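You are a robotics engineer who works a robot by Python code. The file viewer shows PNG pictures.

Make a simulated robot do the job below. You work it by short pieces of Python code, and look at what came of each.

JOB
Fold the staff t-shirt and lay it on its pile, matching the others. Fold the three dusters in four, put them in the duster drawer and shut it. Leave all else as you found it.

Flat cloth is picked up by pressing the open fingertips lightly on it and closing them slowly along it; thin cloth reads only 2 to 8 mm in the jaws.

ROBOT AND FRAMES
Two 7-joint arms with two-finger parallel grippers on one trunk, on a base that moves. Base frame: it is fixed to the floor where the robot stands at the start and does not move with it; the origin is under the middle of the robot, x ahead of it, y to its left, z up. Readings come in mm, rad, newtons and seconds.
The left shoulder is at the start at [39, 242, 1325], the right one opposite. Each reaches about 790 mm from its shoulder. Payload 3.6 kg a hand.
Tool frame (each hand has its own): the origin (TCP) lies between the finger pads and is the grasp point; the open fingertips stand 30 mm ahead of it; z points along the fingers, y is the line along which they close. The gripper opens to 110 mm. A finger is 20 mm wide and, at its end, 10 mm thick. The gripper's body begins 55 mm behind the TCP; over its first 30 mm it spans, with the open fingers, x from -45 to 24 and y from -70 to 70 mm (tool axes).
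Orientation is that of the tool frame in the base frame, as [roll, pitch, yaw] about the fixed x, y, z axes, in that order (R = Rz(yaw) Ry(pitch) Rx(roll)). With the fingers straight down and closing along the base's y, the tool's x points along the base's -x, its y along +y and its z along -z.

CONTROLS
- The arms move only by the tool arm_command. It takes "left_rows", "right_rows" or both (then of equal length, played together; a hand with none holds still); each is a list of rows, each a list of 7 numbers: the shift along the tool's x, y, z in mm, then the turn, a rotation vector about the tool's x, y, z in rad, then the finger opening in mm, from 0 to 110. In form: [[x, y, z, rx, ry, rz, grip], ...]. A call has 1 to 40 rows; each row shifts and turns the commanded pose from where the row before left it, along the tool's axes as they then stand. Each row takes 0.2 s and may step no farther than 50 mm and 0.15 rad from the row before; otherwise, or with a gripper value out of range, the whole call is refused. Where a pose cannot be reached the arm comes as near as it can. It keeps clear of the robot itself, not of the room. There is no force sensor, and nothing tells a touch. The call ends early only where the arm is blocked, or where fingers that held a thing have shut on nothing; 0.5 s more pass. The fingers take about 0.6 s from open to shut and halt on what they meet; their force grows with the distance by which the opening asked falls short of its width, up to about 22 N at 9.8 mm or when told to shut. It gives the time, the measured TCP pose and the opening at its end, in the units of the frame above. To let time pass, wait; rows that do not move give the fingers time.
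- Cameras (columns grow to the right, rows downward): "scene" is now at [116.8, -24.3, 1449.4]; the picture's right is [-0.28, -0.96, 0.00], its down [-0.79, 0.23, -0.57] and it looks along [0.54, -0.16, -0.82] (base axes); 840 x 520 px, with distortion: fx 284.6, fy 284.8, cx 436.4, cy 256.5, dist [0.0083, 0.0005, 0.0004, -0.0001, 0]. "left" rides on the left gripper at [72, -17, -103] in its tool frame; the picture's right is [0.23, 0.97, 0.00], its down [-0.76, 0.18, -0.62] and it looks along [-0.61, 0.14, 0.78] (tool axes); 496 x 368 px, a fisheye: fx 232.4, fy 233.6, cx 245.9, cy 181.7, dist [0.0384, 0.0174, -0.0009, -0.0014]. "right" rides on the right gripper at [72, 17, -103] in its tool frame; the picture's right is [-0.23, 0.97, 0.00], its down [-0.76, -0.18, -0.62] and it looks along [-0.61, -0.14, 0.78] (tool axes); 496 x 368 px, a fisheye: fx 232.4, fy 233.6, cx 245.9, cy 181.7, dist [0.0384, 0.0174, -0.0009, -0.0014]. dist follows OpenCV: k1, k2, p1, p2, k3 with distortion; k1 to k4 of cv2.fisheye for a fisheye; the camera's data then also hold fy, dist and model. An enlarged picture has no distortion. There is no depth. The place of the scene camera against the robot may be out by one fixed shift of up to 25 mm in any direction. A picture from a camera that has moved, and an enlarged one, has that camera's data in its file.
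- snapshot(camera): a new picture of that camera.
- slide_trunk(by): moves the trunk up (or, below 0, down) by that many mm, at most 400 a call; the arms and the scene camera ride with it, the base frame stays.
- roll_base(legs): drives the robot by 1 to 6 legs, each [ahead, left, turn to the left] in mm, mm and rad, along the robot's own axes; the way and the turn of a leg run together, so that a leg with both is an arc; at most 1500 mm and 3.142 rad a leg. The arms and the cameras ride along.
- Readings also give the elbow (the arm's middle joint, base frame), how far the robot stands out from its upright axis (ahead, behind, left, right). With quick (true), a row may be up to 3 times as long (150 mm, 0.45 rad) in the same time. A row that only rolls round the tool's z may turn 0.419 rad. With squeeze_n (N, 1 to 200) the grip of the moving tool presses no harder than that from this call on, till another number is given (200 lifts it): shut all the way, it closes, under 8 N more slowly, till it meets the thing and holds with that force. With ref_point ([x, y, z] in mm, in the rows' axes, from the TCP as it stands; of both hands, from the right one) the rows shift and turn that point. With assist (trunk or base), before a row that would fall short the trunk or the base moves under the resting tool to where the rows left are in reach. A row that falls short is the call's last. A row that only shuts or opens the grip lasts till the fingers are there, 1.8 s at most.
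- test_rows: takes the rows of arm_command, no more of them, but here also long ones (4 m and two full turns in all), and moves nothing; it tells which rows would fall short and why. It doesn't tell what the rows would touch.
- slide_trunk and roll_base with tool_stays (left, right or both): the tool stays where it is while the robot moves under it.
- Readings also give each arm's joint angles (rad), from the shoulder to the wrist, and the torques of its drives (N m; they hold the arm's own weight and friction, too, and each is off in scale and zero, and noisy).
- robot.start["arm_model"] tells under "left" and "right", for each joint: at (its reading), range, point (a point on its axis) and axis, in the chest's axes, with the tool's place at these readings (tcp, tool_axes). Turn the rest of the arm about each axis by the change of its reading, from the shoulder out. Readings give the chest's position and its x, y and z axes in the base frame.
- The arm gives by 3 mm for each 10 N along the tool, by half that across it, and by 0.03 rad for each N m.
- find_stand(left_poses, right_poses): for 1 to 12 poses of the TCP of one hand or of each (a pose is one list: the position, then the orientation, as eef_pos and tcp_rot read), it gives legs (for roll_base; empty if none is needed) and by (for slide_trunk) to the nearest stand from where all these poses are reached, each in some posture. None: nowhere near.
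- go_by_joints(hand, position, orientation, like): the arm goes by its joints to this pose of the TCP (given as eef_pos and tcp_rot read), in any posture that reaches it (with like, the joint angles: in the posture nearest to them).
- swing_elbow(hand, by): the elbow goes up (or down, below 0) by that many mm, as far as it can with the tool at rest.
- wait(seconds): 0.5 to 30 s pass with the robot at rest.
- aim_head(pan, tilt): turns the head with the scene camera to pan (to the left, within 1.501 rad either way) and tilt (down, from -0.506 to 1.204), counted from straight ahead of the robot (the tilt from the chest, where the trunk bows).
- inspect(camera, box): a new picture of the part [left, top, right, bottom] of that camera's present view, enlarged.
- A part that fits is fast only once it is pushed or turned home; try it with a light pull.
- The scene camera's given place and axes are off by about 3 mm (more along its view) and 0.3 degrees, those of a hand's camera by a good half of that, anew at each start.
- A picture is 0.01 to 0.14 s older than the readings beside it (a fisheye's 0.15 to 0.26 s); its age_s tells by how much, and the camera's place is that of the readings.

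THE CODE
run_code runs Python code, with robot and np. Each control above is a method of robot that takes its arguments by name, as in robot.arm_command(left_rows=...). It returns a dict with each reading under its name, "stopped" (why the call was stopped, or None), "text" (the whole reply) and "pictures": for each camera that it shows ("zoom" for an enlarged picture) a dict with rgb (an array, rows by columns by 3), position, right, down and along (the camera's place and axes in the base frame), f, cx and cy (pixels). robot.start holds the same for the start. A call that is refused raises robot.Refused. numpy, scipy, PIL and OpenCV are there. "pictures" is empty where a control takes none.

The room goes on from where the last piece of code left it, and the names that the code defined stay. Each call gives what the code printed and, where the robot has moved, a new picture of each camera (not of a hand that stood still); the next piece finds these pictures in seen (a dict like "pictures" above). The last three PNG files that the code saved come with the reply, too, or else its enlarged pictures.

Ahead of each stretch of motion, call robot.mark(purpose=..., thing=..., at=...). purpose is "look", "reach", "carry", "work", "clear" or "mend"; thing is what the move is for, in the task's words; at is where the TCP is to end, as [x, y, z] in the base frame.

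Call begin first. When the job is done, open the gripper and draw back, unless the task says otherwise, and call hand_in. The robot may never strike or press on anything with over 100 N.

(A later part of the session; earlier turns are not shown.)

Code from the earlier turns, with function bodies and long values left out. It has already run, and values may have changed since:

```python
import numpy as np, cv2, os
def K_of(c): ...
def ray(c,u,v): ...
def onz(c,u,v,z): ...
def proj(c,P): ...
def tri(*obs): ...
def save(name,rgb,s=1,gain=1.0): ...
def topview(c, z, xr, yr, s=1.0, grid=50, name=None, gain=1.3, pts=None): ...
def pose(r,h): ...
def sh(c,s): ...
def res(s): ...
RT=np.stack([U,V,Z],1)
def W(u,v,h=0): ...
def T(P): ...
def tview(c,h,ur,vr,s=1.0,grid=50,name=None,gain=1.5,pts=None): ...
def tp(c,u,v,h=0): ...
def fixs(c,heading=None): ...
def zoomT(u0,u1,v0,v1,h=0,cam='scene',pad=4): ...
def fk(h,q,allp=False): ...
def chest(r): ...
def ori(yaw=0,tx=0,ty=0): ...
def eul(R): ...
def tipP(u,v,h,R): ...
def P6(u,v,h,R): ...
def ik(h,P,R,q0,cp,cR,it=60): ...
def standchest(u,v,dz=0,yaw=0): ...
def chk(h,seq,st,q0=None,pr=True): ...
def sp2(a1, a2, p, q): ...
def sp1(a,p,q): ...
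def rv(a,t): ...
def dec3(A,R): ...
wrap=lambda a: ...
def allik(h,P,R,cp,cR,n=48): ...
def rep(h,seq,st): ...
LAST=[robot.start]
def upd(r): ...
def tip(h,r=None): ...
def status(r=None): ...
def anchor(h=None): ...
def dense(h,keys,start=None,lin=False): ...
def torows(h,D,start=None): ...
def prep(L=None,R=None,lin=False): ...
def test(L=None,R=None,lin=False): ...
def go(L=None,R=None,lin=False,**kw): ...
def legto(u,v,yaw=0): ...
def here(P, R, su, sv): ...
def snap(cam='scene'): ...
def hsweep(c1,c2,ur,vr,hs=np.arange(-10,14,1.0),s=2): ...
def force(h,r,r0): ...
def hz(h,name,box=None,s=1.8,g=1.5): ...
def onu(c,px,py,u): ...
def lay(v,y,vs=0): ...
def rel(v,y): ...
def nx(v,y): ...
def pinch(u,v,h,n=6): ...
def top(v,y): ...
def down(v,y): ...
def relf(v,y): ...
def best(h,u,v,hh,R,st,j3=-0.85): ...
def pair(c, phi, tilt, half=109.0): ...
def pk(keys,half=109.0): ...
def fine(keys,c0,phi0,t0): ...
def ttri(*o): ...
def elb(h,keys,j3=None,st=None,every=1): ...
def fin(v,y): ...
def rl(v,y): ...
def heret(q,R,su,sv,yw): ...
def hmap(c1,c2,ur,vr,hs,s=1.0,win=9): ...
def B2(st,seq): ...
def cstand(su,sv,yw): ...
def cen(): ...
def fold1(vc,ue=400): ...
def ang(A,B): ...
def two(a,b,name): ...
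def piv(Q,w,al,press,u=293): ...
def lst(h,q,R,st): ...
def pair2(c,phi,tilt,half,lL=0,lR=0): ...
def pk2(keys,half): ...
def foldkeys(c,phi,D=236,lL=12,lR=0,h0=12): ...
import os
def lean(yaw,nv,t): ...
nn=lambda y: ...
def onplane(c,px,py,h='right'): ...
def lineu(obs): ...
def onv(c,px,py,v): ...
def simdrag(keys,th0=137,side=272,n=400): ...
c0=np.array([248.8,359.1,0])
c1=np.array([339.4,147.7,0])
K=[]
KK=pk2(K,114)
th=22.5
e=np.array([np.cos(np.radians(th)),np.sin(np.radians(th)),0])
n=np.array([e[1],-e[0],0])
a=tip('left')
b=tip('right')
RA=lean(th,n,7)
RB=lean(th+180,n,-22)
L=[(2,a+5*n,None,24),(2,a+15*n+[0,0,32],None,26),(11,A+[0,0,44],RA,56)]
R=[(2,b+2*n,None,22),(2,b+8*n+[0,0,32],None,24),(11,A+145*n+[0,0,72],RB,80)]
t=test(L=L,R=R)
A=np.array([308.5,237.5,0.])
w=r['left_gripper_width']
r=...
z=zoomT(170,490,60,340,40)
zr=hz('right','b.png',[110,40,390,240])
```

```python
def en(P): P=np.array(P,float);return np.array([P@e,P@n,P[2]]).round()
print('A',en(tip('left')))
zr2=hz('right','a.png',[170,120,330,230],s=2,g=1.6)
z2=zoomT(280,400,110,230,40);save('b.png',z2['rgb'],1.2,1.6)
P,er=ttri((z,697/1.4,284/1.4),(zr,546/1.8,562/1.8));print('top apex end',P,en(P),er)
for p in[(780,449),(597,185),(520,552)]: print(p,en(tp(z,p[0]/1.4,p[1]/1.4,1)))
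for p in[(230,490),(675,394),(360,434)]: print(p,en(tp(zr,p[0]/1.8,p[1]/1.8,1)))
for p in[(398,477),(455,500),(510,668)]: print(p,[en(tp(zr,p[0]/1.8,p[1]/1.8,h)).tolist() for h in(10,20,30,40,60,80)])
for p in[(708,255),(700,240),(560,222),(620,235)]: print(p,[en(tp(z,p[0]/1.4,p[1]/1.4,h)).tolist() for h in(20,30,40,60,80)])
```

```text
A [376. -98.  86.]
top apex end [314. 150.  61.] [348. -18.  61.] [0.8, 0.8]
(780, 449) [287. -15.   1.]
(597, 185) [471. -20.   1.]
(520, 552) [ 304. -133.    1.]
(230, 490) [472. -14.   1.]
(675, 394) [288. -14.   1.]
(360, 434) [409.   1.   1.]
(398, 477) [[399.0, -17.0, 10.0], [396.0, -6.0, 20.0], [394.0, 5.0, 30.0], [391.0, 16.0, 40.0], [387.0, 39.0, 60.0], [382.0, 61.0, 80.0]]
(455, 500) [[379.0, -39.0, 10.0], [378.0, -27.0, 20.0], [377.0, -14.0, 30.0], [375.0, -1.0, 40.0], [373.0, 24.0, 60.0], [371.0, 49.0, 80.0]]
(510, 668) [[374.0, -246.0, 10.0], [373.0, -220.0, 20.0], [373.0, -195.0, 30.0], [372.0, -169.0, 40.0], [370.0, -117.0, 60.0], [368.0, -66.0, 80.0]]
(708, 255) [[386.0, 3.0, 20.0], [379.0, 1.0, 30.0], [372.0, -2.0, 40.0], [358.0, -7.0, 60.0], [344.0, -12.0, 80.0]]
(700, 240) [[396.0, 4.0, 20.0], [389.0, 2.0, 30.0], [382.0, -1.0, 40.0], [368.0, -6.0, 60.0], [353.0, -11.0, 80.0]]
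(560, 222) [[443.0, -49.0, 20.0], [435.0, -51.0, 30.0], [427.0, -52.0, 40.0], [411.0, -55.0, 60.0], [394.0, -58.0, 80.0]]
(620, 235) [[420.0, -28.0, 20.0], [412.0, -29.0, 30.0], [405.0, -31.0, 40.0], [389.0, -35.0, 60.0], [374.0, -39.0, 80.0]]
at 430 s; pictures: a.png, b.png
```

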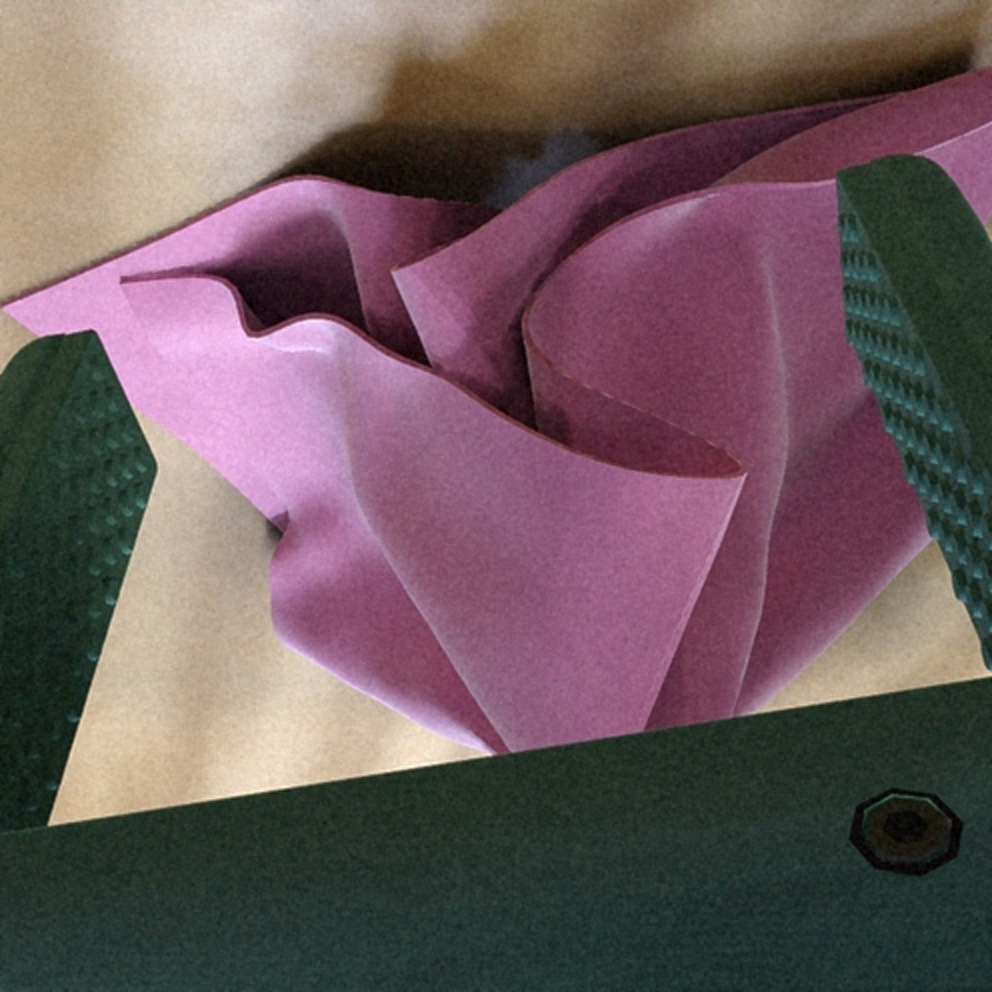

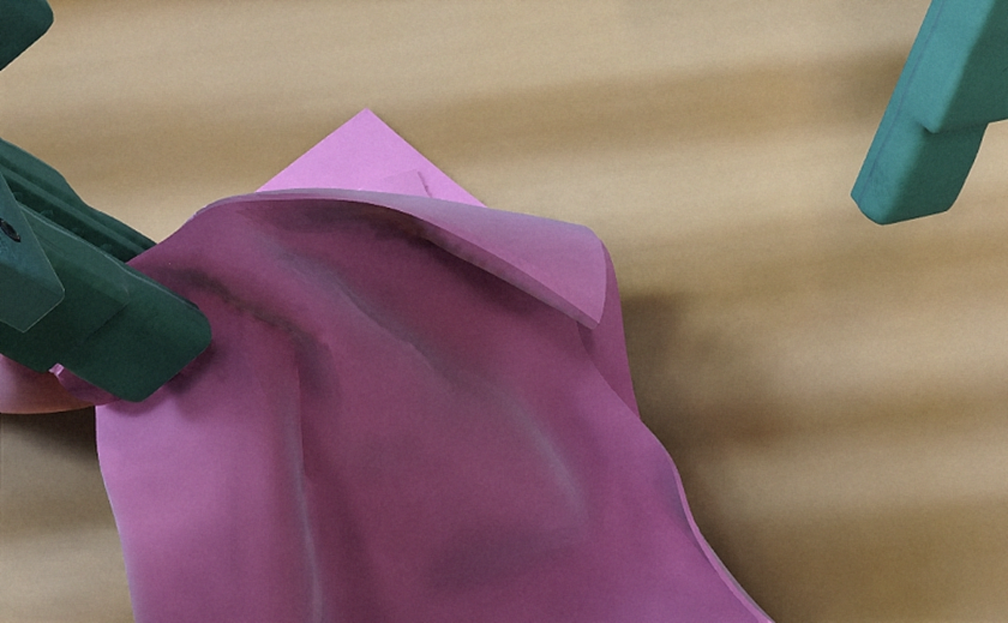

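```python
Bp=377*e-47*n+[0,0,27];zb=(RT.T@RB)[:,2]
robot.mark(purpose='reach',thing='pink duster',at=[float(x) for x in tipP(*Bp,RB)])
r=go(R=[(3,Bp-52*zb,RB,90),(3,Bp,RB,90)])
z=zoomT(170,490,60,340,40);save('a.png',z['rgb'],1.4,1.3)
zr=hz('right','b.png',[110,20,390,240])
```

```text
t 431.4 stopped None base [-156.  144.] 4.6 out [570.0, 320.0, 470.0, 380.0] chest [459.1, 140.2, 1176.3]
  left tip [310.4 234.2  86.7] z [ 0.16 -0.37 -0.92] yaw 23 w 4.8 q [ 1.3   0.62 -1.32  1.92  1.69 -1.5   0.42] el [134. 568. 266.]
  right tip [329.7 187.3  26.7] z [-0.14  0.35 -0.93] yaw -157 w 90.0 q [ 1.34  0.33 -1.45  1.44  1.91 -1.48 -0.42] el [ 225. -144.  258.]
  err right [-0.7 -0.4 -0.3] tq [11.39, -0.69, 5.8, 3.38, 0.1, 0.37, 0.05]
at 431 s; pictures: scene, right, a.png, b.png
```

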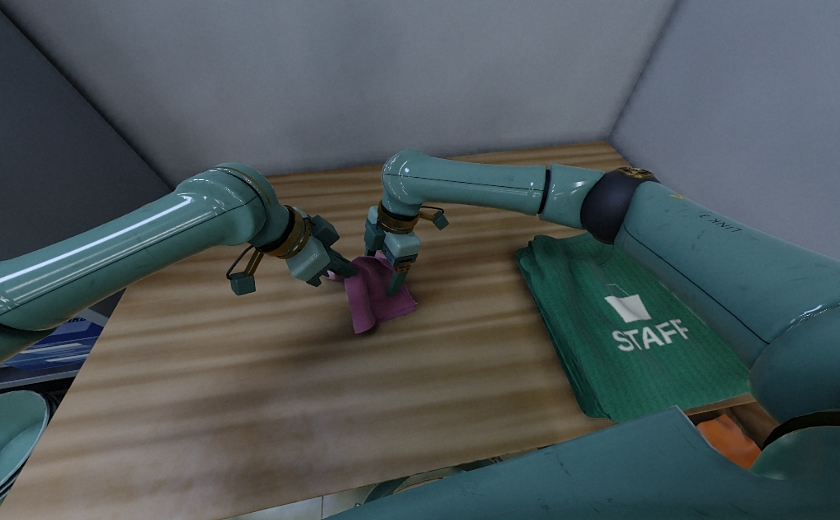

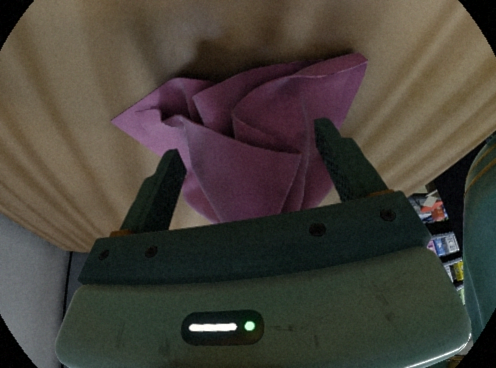

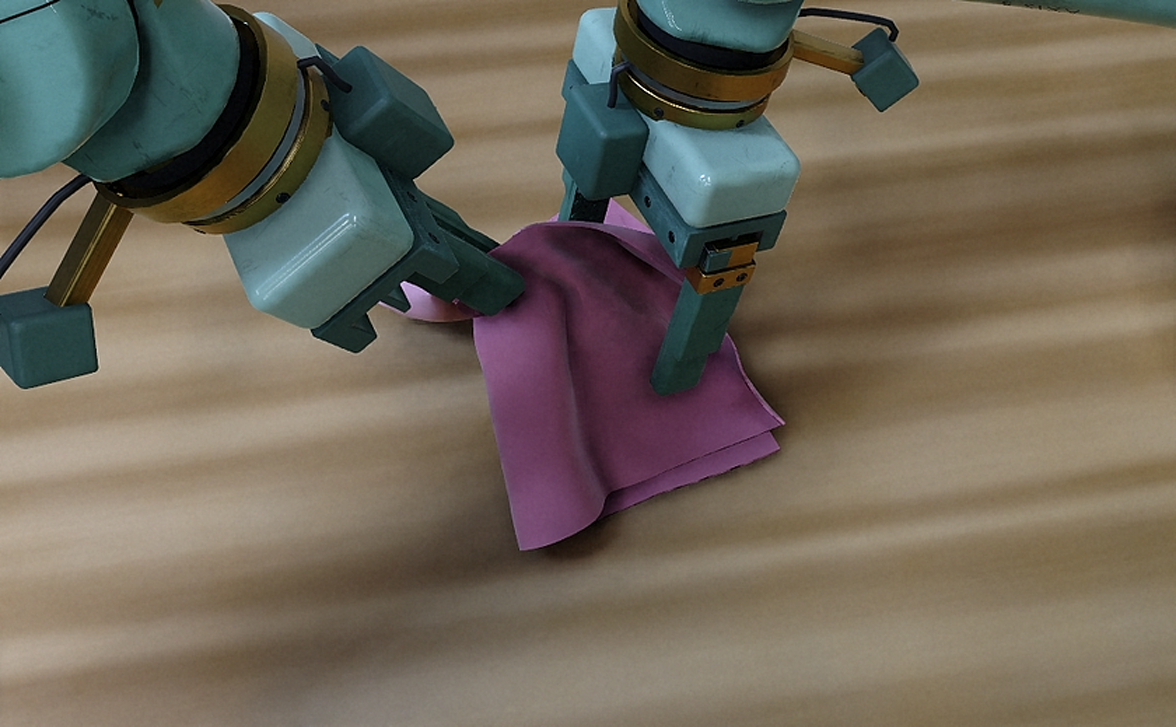

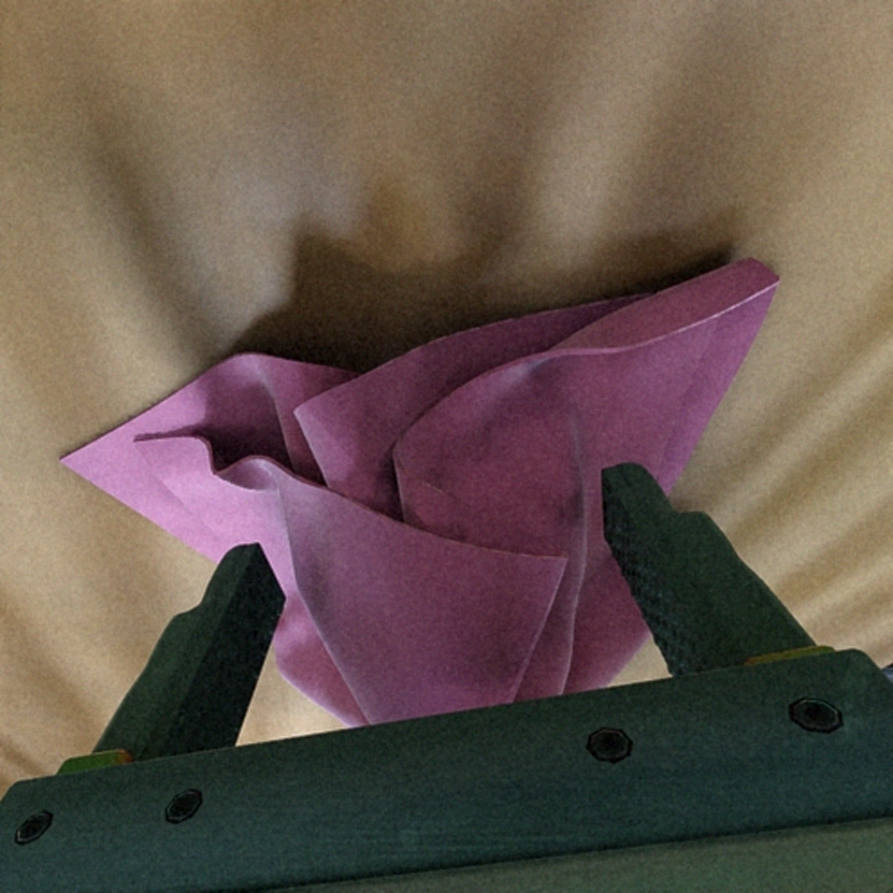

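```python
RB2=lean(th+180,n,-14);Bq=379*e-50*n+[0,0,27]
R=[(3,Bq,RB2,66),(6,None,None,12),(1,None,None,0)]
t=test(R=R)
if 'every row' in t['text']:
    robot.mark(purpose='work',thing='pink duster',at=[float(x) for x in tipP(*Bq,RB2)])
    r=go(R=R)
    z=zoomT(170,490,60,340,40);save('a.png',z['rgb'],1.4,1.3)
    zr=hz('right','b.png',[110,20,390,240])
```

```text
10 rows: every row is in reach
t 440.1 stopped None base [-156.  144.] 4.6 out [560.0, 320.0, 470.0, 360.0] chest [459.2, 140.2, 1176.3]
  left tip [310.4 234.2  86.5] z [ 0.16 -0.37 -0.92] yaw 23 w 4.8 q [ 1.3   0.62 -1.32  1.92  1.69 -1.5   0.42] el [134. 568. 266.]
  right tip [331.6 190.9  27.3] z [-0.09  0.22 -0.97] yaw -157 w 4.8 q [ 1.4   0.26 -1.52  1.43  1.88 -1.56 -0.29] el [ 233. -121.  273.]
  err right [ 0.4 -0.3  0.3] tq [11.15, -1.56, 5.88, 2.42, 0.07, 0.24, 0.03]
at 440 s; pictures: scene, right, a.png, b.png
```

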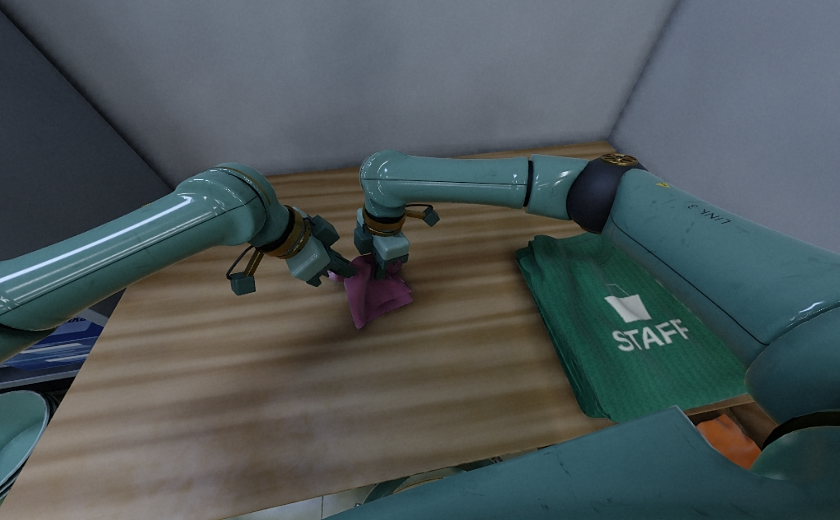

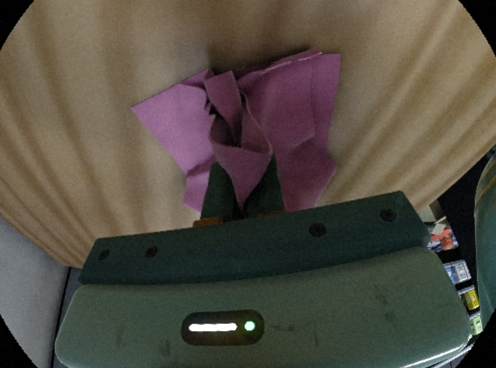

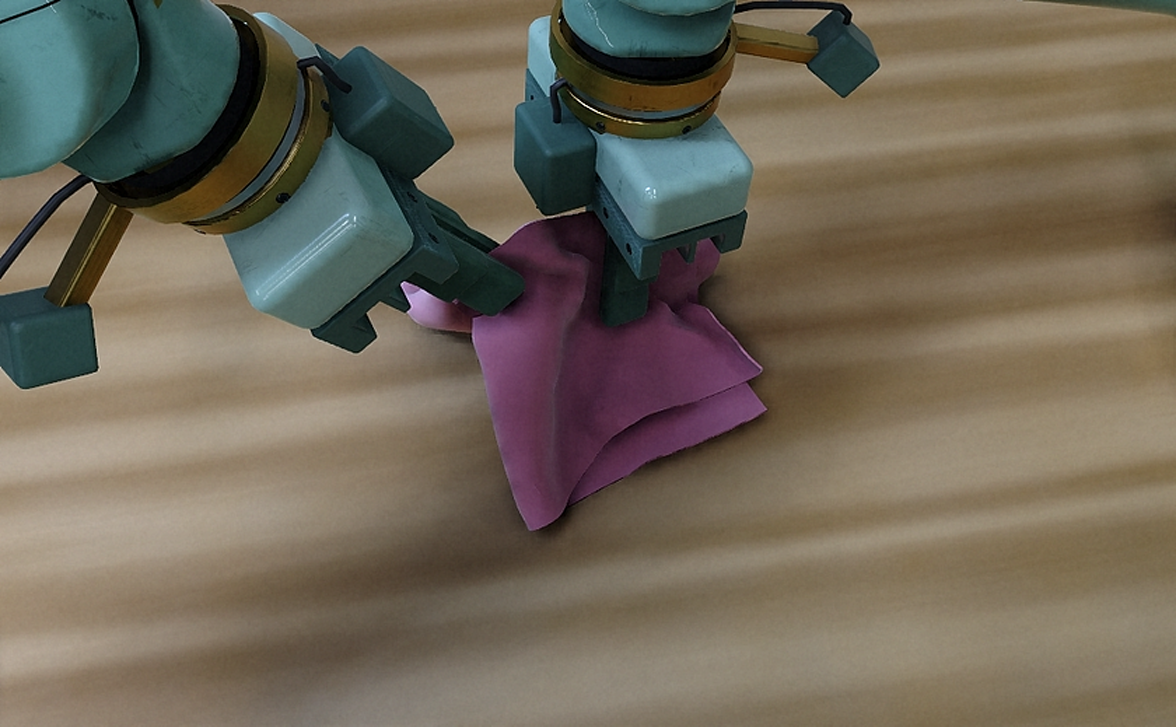

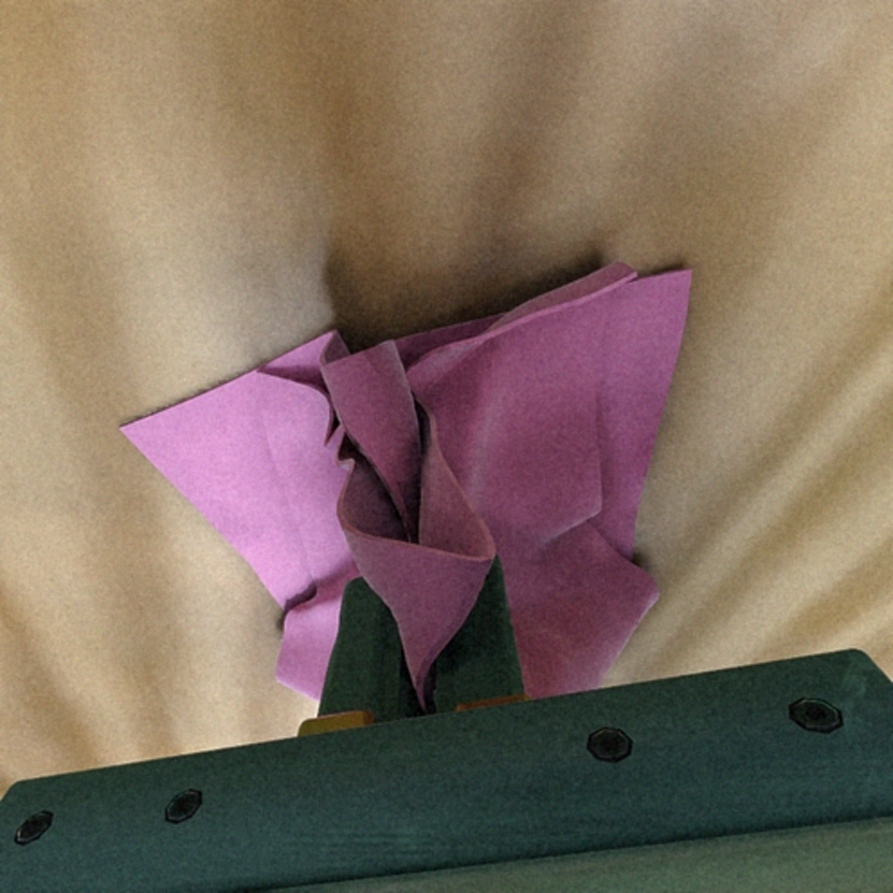

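```python
a=tip('left');za=(RT.T@pose(LAST[0],'left')[1])[:,2];b=tip('right')
L=[(2,None,None,26),(2,a-42*za,None,30),(8,(250,370,135),ori(-5),30)]
R=[(4,None,None,None),(3,b+[0,0,55]+4*n,lean(202,n,-4),None),(3,b+[0,0,128]+22*n,lean(192,nn(192),3),None),(4,(342,95,205),lean(168,nn(168),3),None)]
t=test(L=L,R=R)
if 'every row' in t['text']:
    robot.mark(purpose='carry',thing='pink duster',at=[float(x) for x in W(342,95,235)])
    r=go(L=L,R=R)
    z=zoomT(200,460,-30,200,140);save('a.png',z['rgb'],1.4,1.3)
    zr=hz('right','b.png',[110,0,390,240])
```

```text
14 rows: every row is in reach
t 443.8 stopped None base [-156.  144.] 4.6 out [560.0, 320.0, 520.0, 400.0] chest [459.1, 140.2, 1176.3]
  left tip [249.9 370.3 135.7] z [ 0.  0. -1.] yaw -5 w 29.8 q [ 1.58  0.85 -1.45  2.09  2.15 -2.    0.16] el [107. 622. 341.]
  right tip [341.7  94.3 205.3] z [-0.   -0.05 -1.  ] yaw 168 w 4.8 q [ 1.97  0.4  -1.72  1.63  2.38 -1.89  0.54] el [ 234. -163.  438.]
  err left [-0.1  0.3  0.7] tq [14.41, -0.24, 4.61, 0.31, -0.05, 0.14, 0.08]
  err right [-0.5 -0.8  0.3] tq [10.97, 0.86, 5.8, -2.78, 0.01, -0.09, 0.02]
at 445 s; pictures: scene, right, left, a.png, b.png
```

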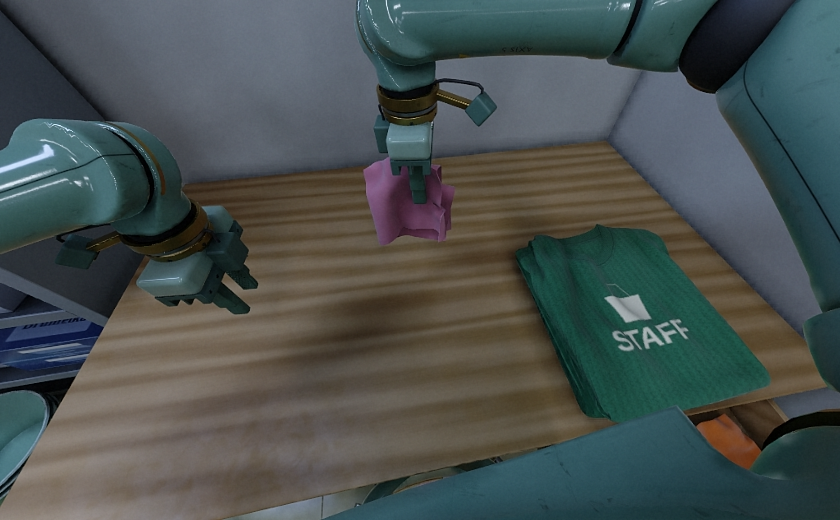

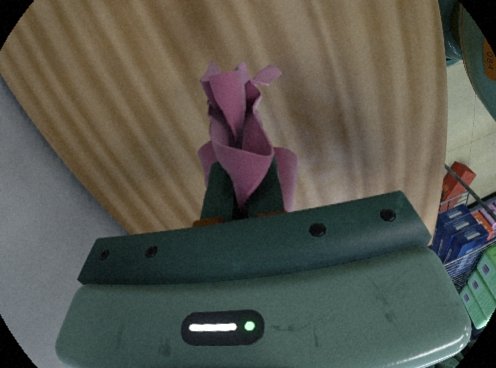

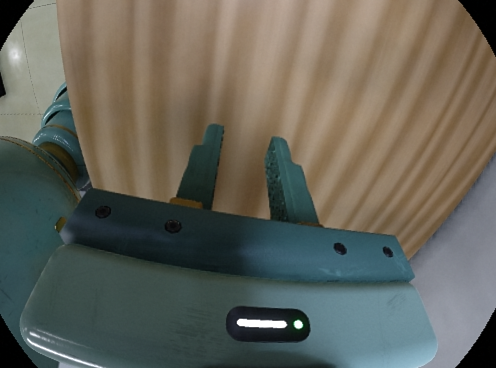

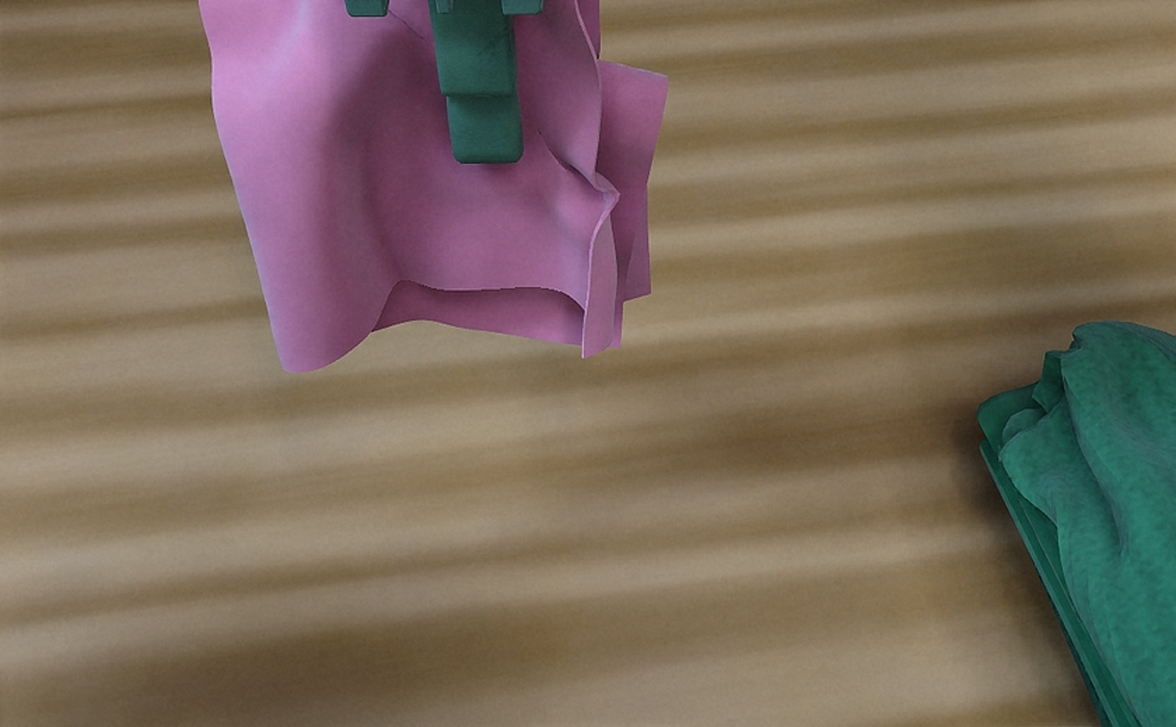

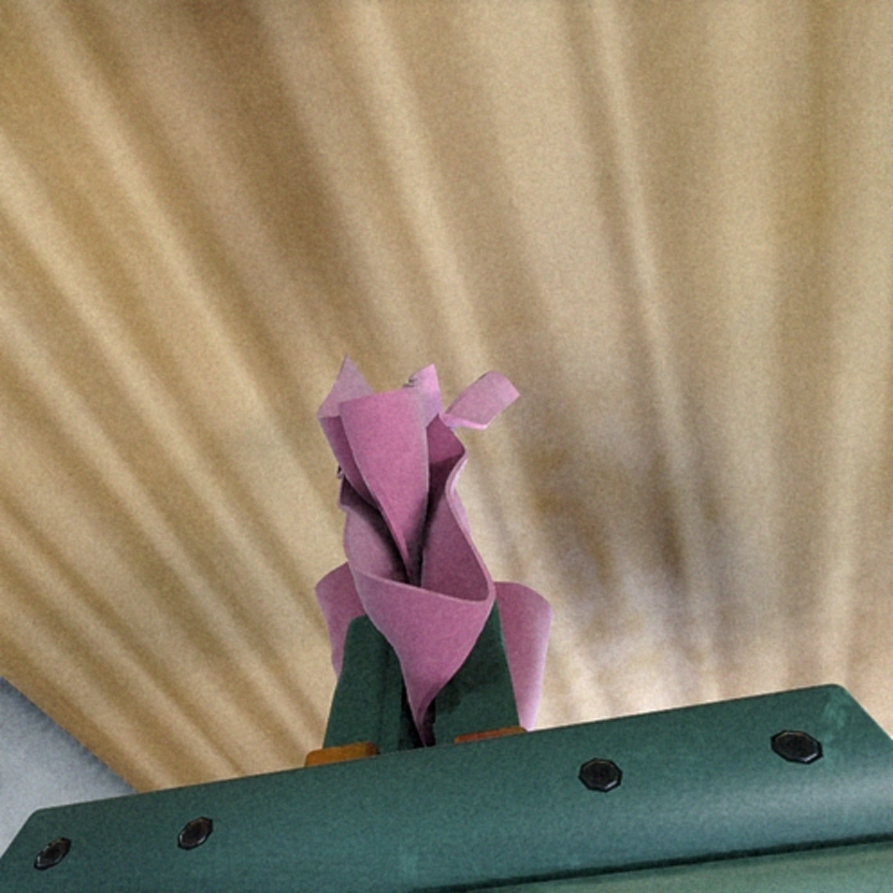

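```python
z2=zoomT(290,400,0,210,200,pad=30);save('a.png',z2['rgb'],1.3,1.3)
for p in[(212,60),(668,76),(651,293),(621,347),(584,357),(295,372),(420,320),(500,288)]: print(p,onplane(z,p[0]/1.4,p[1]/1.4))
print(ttri((z,584/1.4,357/1.4),(zr,520/1.8,395/1.8)),ttri((z,651/1.4,293/1.4),(zr,346/1.8,355/1.8)),ttri((z,621/1.4,347/1.4),(zr,434/1.8,365/1.8)),ttri((z,295/1.4,372/1.4),(zr,535/1.8,590/1.8)))
cl=snap('left');save('b.png',cl['rgb'],1.6,1.3)
```

```text
(212, 60) (array([-79., -26.]), array([359., 173., 227.]))
(668, 76) (array([ 52., -18.]), array([331.,  44., 226.]))
(651, 293) (array([47., 73.]), array([331.,  45., 135.]))
(621, 347) (array([ 36., 101.]), array([334.,  54., 106.]))
(584, 357) (array([ 23., 107.]), array([336.,  67., 100.]))
(295, 372) (array([-83., 115.]), array([359., 170.,  86.]))
(420, 320) (array([-34.,  87.]), array([348., 123., 117.]))
(500, 288) (array([-4., 70.]), array([342.,  95., 135.]))
(array([300.,  74., 144.]), [0.4, 0.4]) (array([353.,  40., 111.]), [0.2, 0.2]) (array([324.,  57., 118.]), [0.1, 0.1]) (array([322., 162., 125.]), [4.4, 4.4])
at 445 s; pictures: a.png, b.png
```

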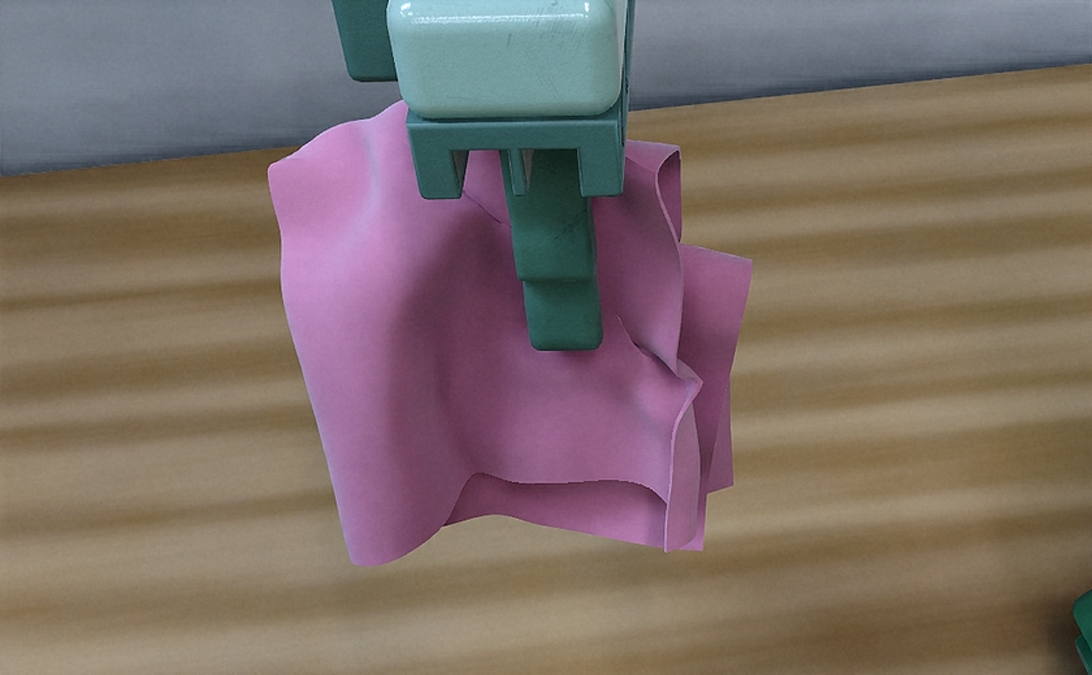

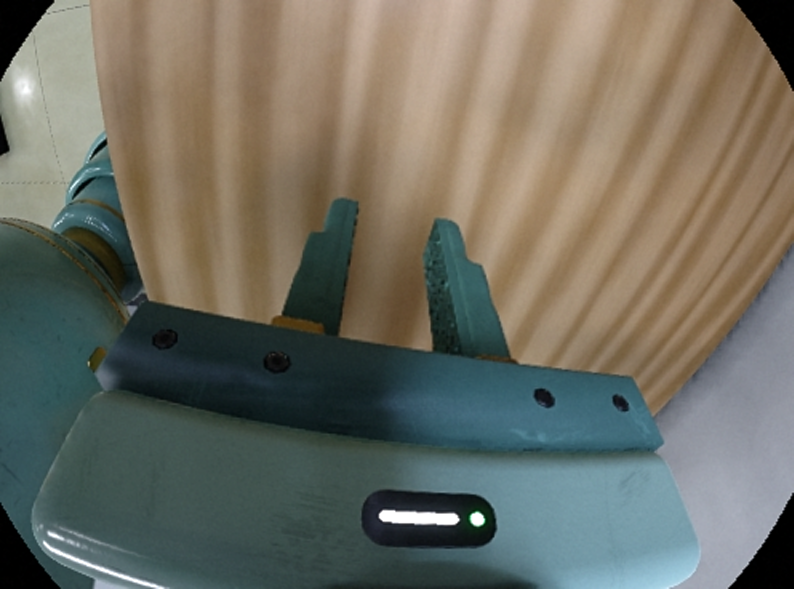

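```python
q,Rq=heret((-62,-290,205),ori(92,2),-330,200,-35);print(q.round())
R=[(6,q,Rq,None)]
t=test(R=R)
if 'every row' in t['text']:
    robot.mark(purpose='carry',thing='pink duster',at=[float(x) for x in W(-95,-245,-72)])
    r=go(R=R)
    r=upd(robot.roll_base(legs=[legto(-330,200,-35)]));anchor();print(r['stopped'])
    r=upd(robot.aim_head(pan=-0.45,tilt=1.0));anchor();status()
    z=zoomT(-200,20,-460,-50,-110);tview(z,-122,(-220,60),(-480,-30),2.2,50,'b.png',1.8)
    B2(chest(LAST[0]),[('right',(-97,-415,10),ori(90,2,-20)),('right',(-97,-330,-62),ori(90,2,-22)),('right',(-97,-245,-100),ori(90,2,-25)),('right',(-97,-200,-30),ori(90,2,-20))])
```

```text
[363. -63. 205.]
6 rows: every row is in reach
t 447.1 stopped None base [-156.  144.] 4.6 out [550.0, 320.0, 520.0, 530.0] chest [459.1, 140.1, 1176.3]
  left tip [250.  370.1 135.8] z [ 0.  0. -1.] yaw -5 w 29.8 q [ 1.58  0.85 -1.45  2.09  2.15 -2.    0.16] el [107. 622. 341.]
  right tip [362.5 -63.4 205.5] z [ 0.03  0.02 -1.  ] yaw 132 w 4.8 q [ 2.03  0.86 -1.8   1.78  2.32 -1.81  0.81] el [ 172. -291.  433.]
  err right [-0.  -0.7  0.5] tq [10.09, -2.95, 5.84, -2.49, -0.03, -0.04, 0.06]
None
t 450.6 stopped None base [-330.  196.] -34.8 out [550.0, 290.0, 520.0, 530.0] chest [274.1, 145.8, 1176.2]
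  left tip [127.8 116.  135.5] z [ 0.  0. -1.] yaw -44 w 29.8 q [ 1.58  0.85 -1.45  2.09  2.15 -2.    0.16] el [177. 401. 341.]
  right tip [ -59.4 -290.8  205.2] z [ 0.03  0.   -1.  ] yaw 92 w 4.8 q [ 2.03  0.85 -1.8   1.78  2.32 -1.81  0.81] el [-351. -346.  433.]
   (-97, -415, 10) r D=450 m=0.89 q[ 0.9  0.8 -0.8  1.6  1.3 -2.   0.6] el[-392. -311.  207.] v-range [-352. -112.]
   (-97, -330, -62) r D=431 m=0.87 q[ 0.6  0.7 -0.8  1.7  1.1 -2.   0.8] el[-393. -265.  149.] v-range [-337.  -59.]
   (-97, -245, -100) r D=421 m=0.76 q[ 0.5  0.5 -0.9  1.8  0.9 -2.1  0.9] el[-387. -212.  108.] v-range [-305.   -4.]
   (-97, -200, -30) r D=369 m=0.32 q[ 0.6  0.5 -0.9  2.   1.3 -2.5  1.3] el[-370. -225.  118.] v-range [-318.  -22.]
at 451 s; pictures: scene, right, left, b.png
```

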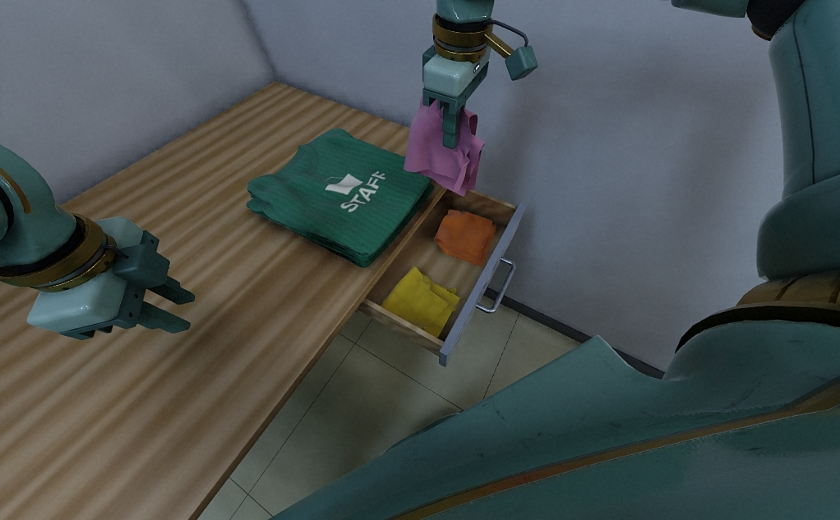

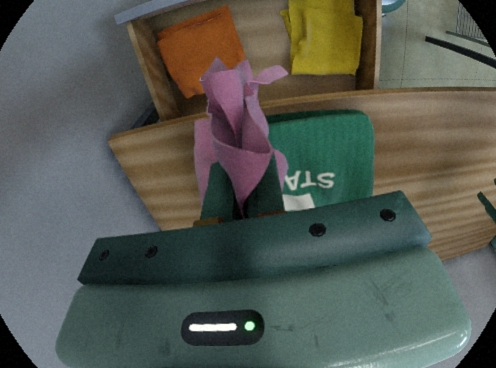

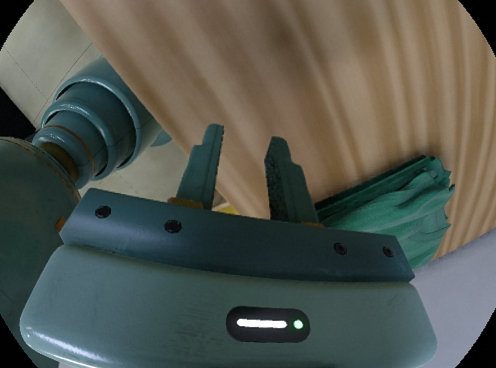

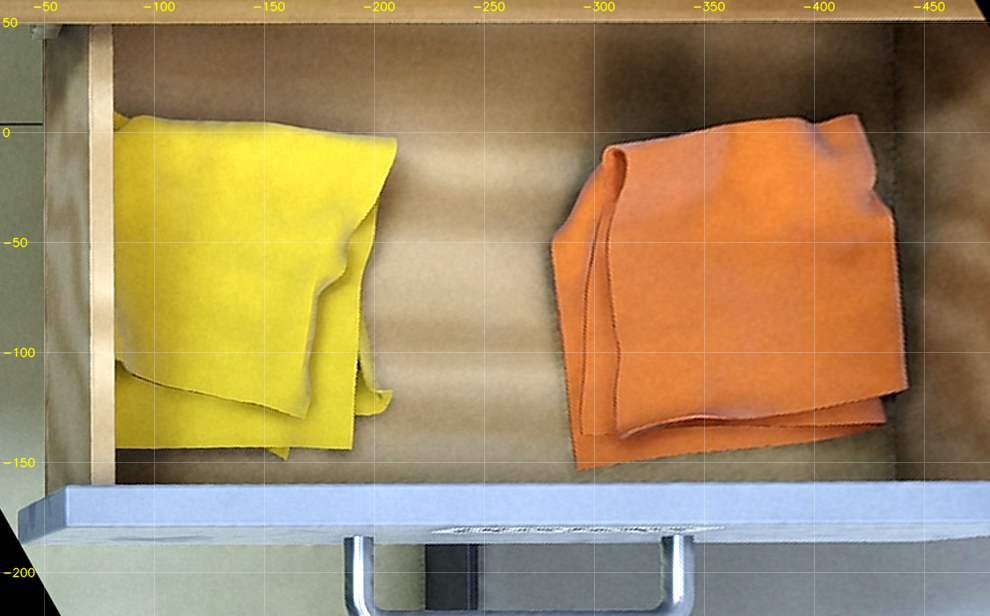

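```python
Ro=ori(90,2,-22)
R=[(3,(-88,-365,155),ori(90,2,-9),None),(3,(-97,-415,75),ori(90,2,-18),None),(3,(-97,-418,2),Ro,None)]
t=test(R=R)
if 'every row' in t['text']:
    r=go(R=R)
    z=zoomT(-200,30,-480,-280,-50,pad=25);save('a.png',z['rgb'],1.3,1.7)
    zr=hz('right','b.png',[110,0,390,240],g=1.7)
```

```text
9 rows: every row is in reach
t 453.2 stopped None base [-330.  196.] -34.8 out [570.0, 290.0, 520.0, 540.0] chest [274.0, 145.7, 1176.3]
  left tip [127.7 116.  135.3] z [ 0.  0. -1.] yaw -44 w 29.8 q [ 1.58  0.85 -1.45  2.09  2.15 -2.    0.16] el [177. 401. 341.]
  right tip [ -97.6 -417.6    1.8] z [ 0.04 -0.37 -0.93] yaw 90 w 4.8 q [ 1.6   0.91 -1.93  1.65  1.43 -1.41  0.75] el [-365. -352.  334.]
  err right [-0.6  0.4 -0.2] tq [10.02, 1.71, 5.68, 0.39, -0.43, -0.18, 0.02]
at 454 s; pictures: scene, right, a.png, b.png
```

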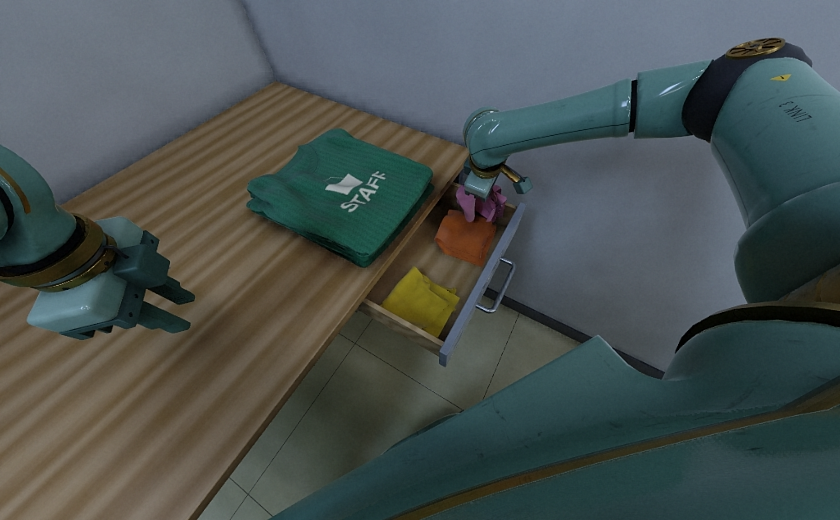

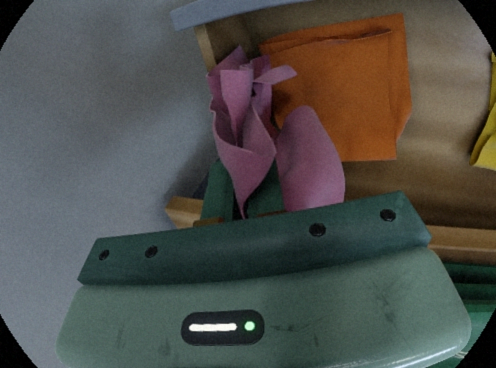

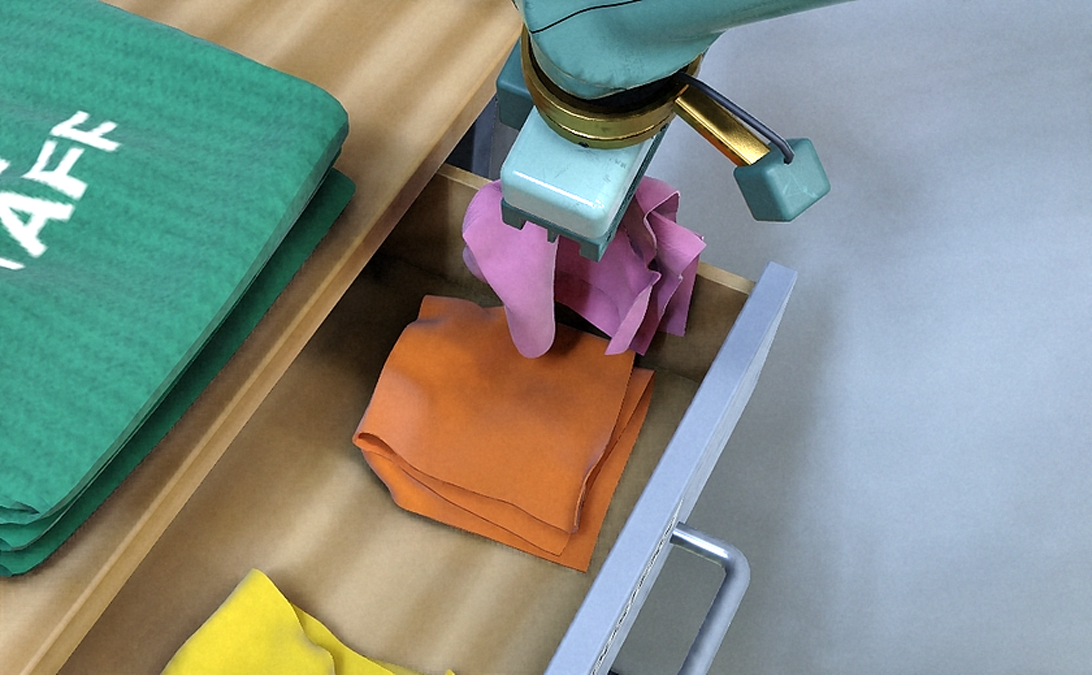

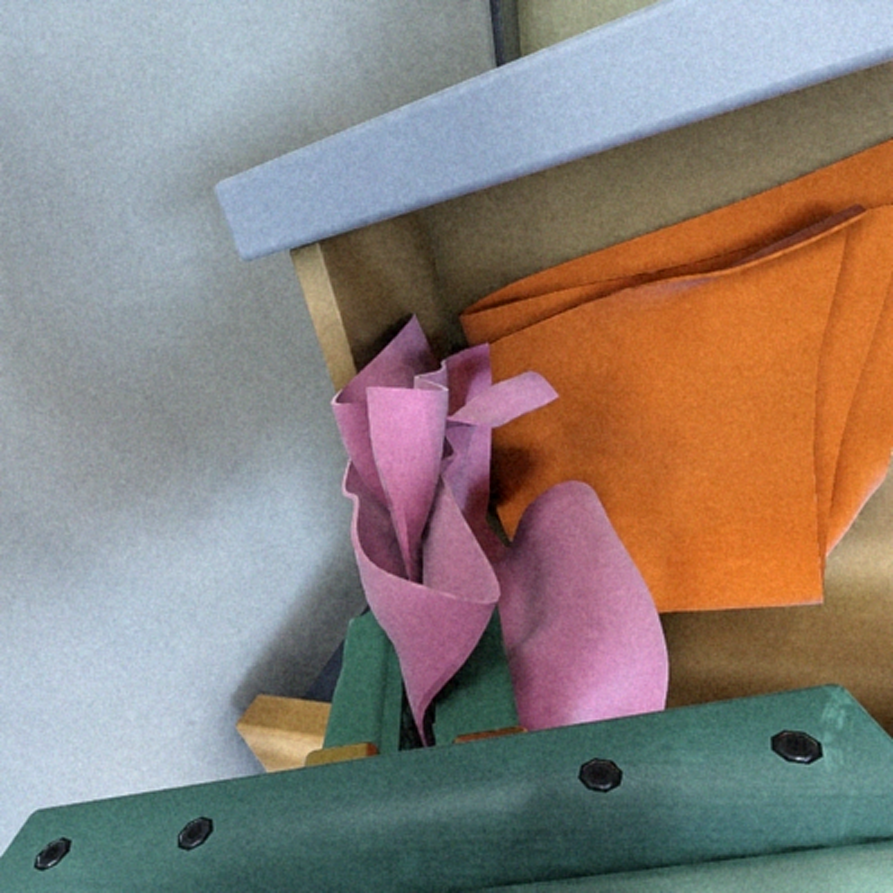

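```python
print('fold corner',ttri((z,536/1.3,357/1.3),(zr,578/1.8,481/1.8)))
print('outer corner',ttri((z,605/1.3,354/1.3),(zr,557/1.8,398/1.8)))
print('inner lead',ttri((z,644/1.3,355/1.3),(zr,488/1.8,344/1.8)))
print('inner rear',ttri((z,685/1.3,335/1.3),(zr,415/1.8,316/1.8)))
print('orange top corner',ttri((z,575/1.3,533/1.3),(zr,864/1.8,207/1.8)),'fold',ttri((z,354/1.3,438/1.3),(zr,822/1.8,602/1.8)),'spine',ttri((z,654/1.3,370/1.3),(zr,461/1.8,317/1.8)))
```

```text
fold corner (array([ -72., -397., -106.]), [1.3, 1.3])
outer corner (array([-112., -399.,  -85.]), [0.8, 0.8])
inner lead (array([-127., -429., -110.]), [1.6, 1.6])
inner rear (array([-140., -460., -116.]), [1.7, 1.7])
orange top corner (array([-141., -312., -124.]), [2.1, 2.1]) fold (array([ -12., -299., -106.]), [1.5, 1.5]) spine (array([-131., -451., -144.]), [2.6, 2.6])
at 454 s; pictures: none, as the robot has not moved
```

```python
R=[(1,(-97,-416,-17),Ro,None),(2,(-96,-388,-27),Ro,None),(2,(-95,-352,-43),Ro,None),(2,(-94,-316,-60),Ro,None)]
r=go(R=R)
z=zoomT(-200,30,-450,-200,-80,pad=20);save('a.png',z['rgb'],1.3,1.7)
zr=hz('right','b.png',[80,0,390,240],g=1.9)
```

```text
t 455.8 stopped None base [-330.  196.] -34.8 out [520.0, 290.0, 520.0, 510.0] chest [274.2, 145.9, 1176.2]
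  left tip [127.9 116.1 135.3] z [ 0.  0. -1.] yaw -44 w 29.8 q [ 1.58  0.85 -1.45  2.09  2.15 -2.    0.16] el [177. 401. 341.]
  right tip [ -94.1 -316.3  -60. ] z [ 0.04 -0.38 -0.93] yaw 90 w 4.8 q [ 1.45  0.76 -1.96  1.78  1.28 -1.49  1.12] el [-328. -337.  294.]
  err right [-0.1 -0.2  0. ] tq [9.24, 2.14, 5.11, 1.12, -0.28, -0.17, 0.0]
at 456 s; pictures: scene, right, a.png, b.png
```

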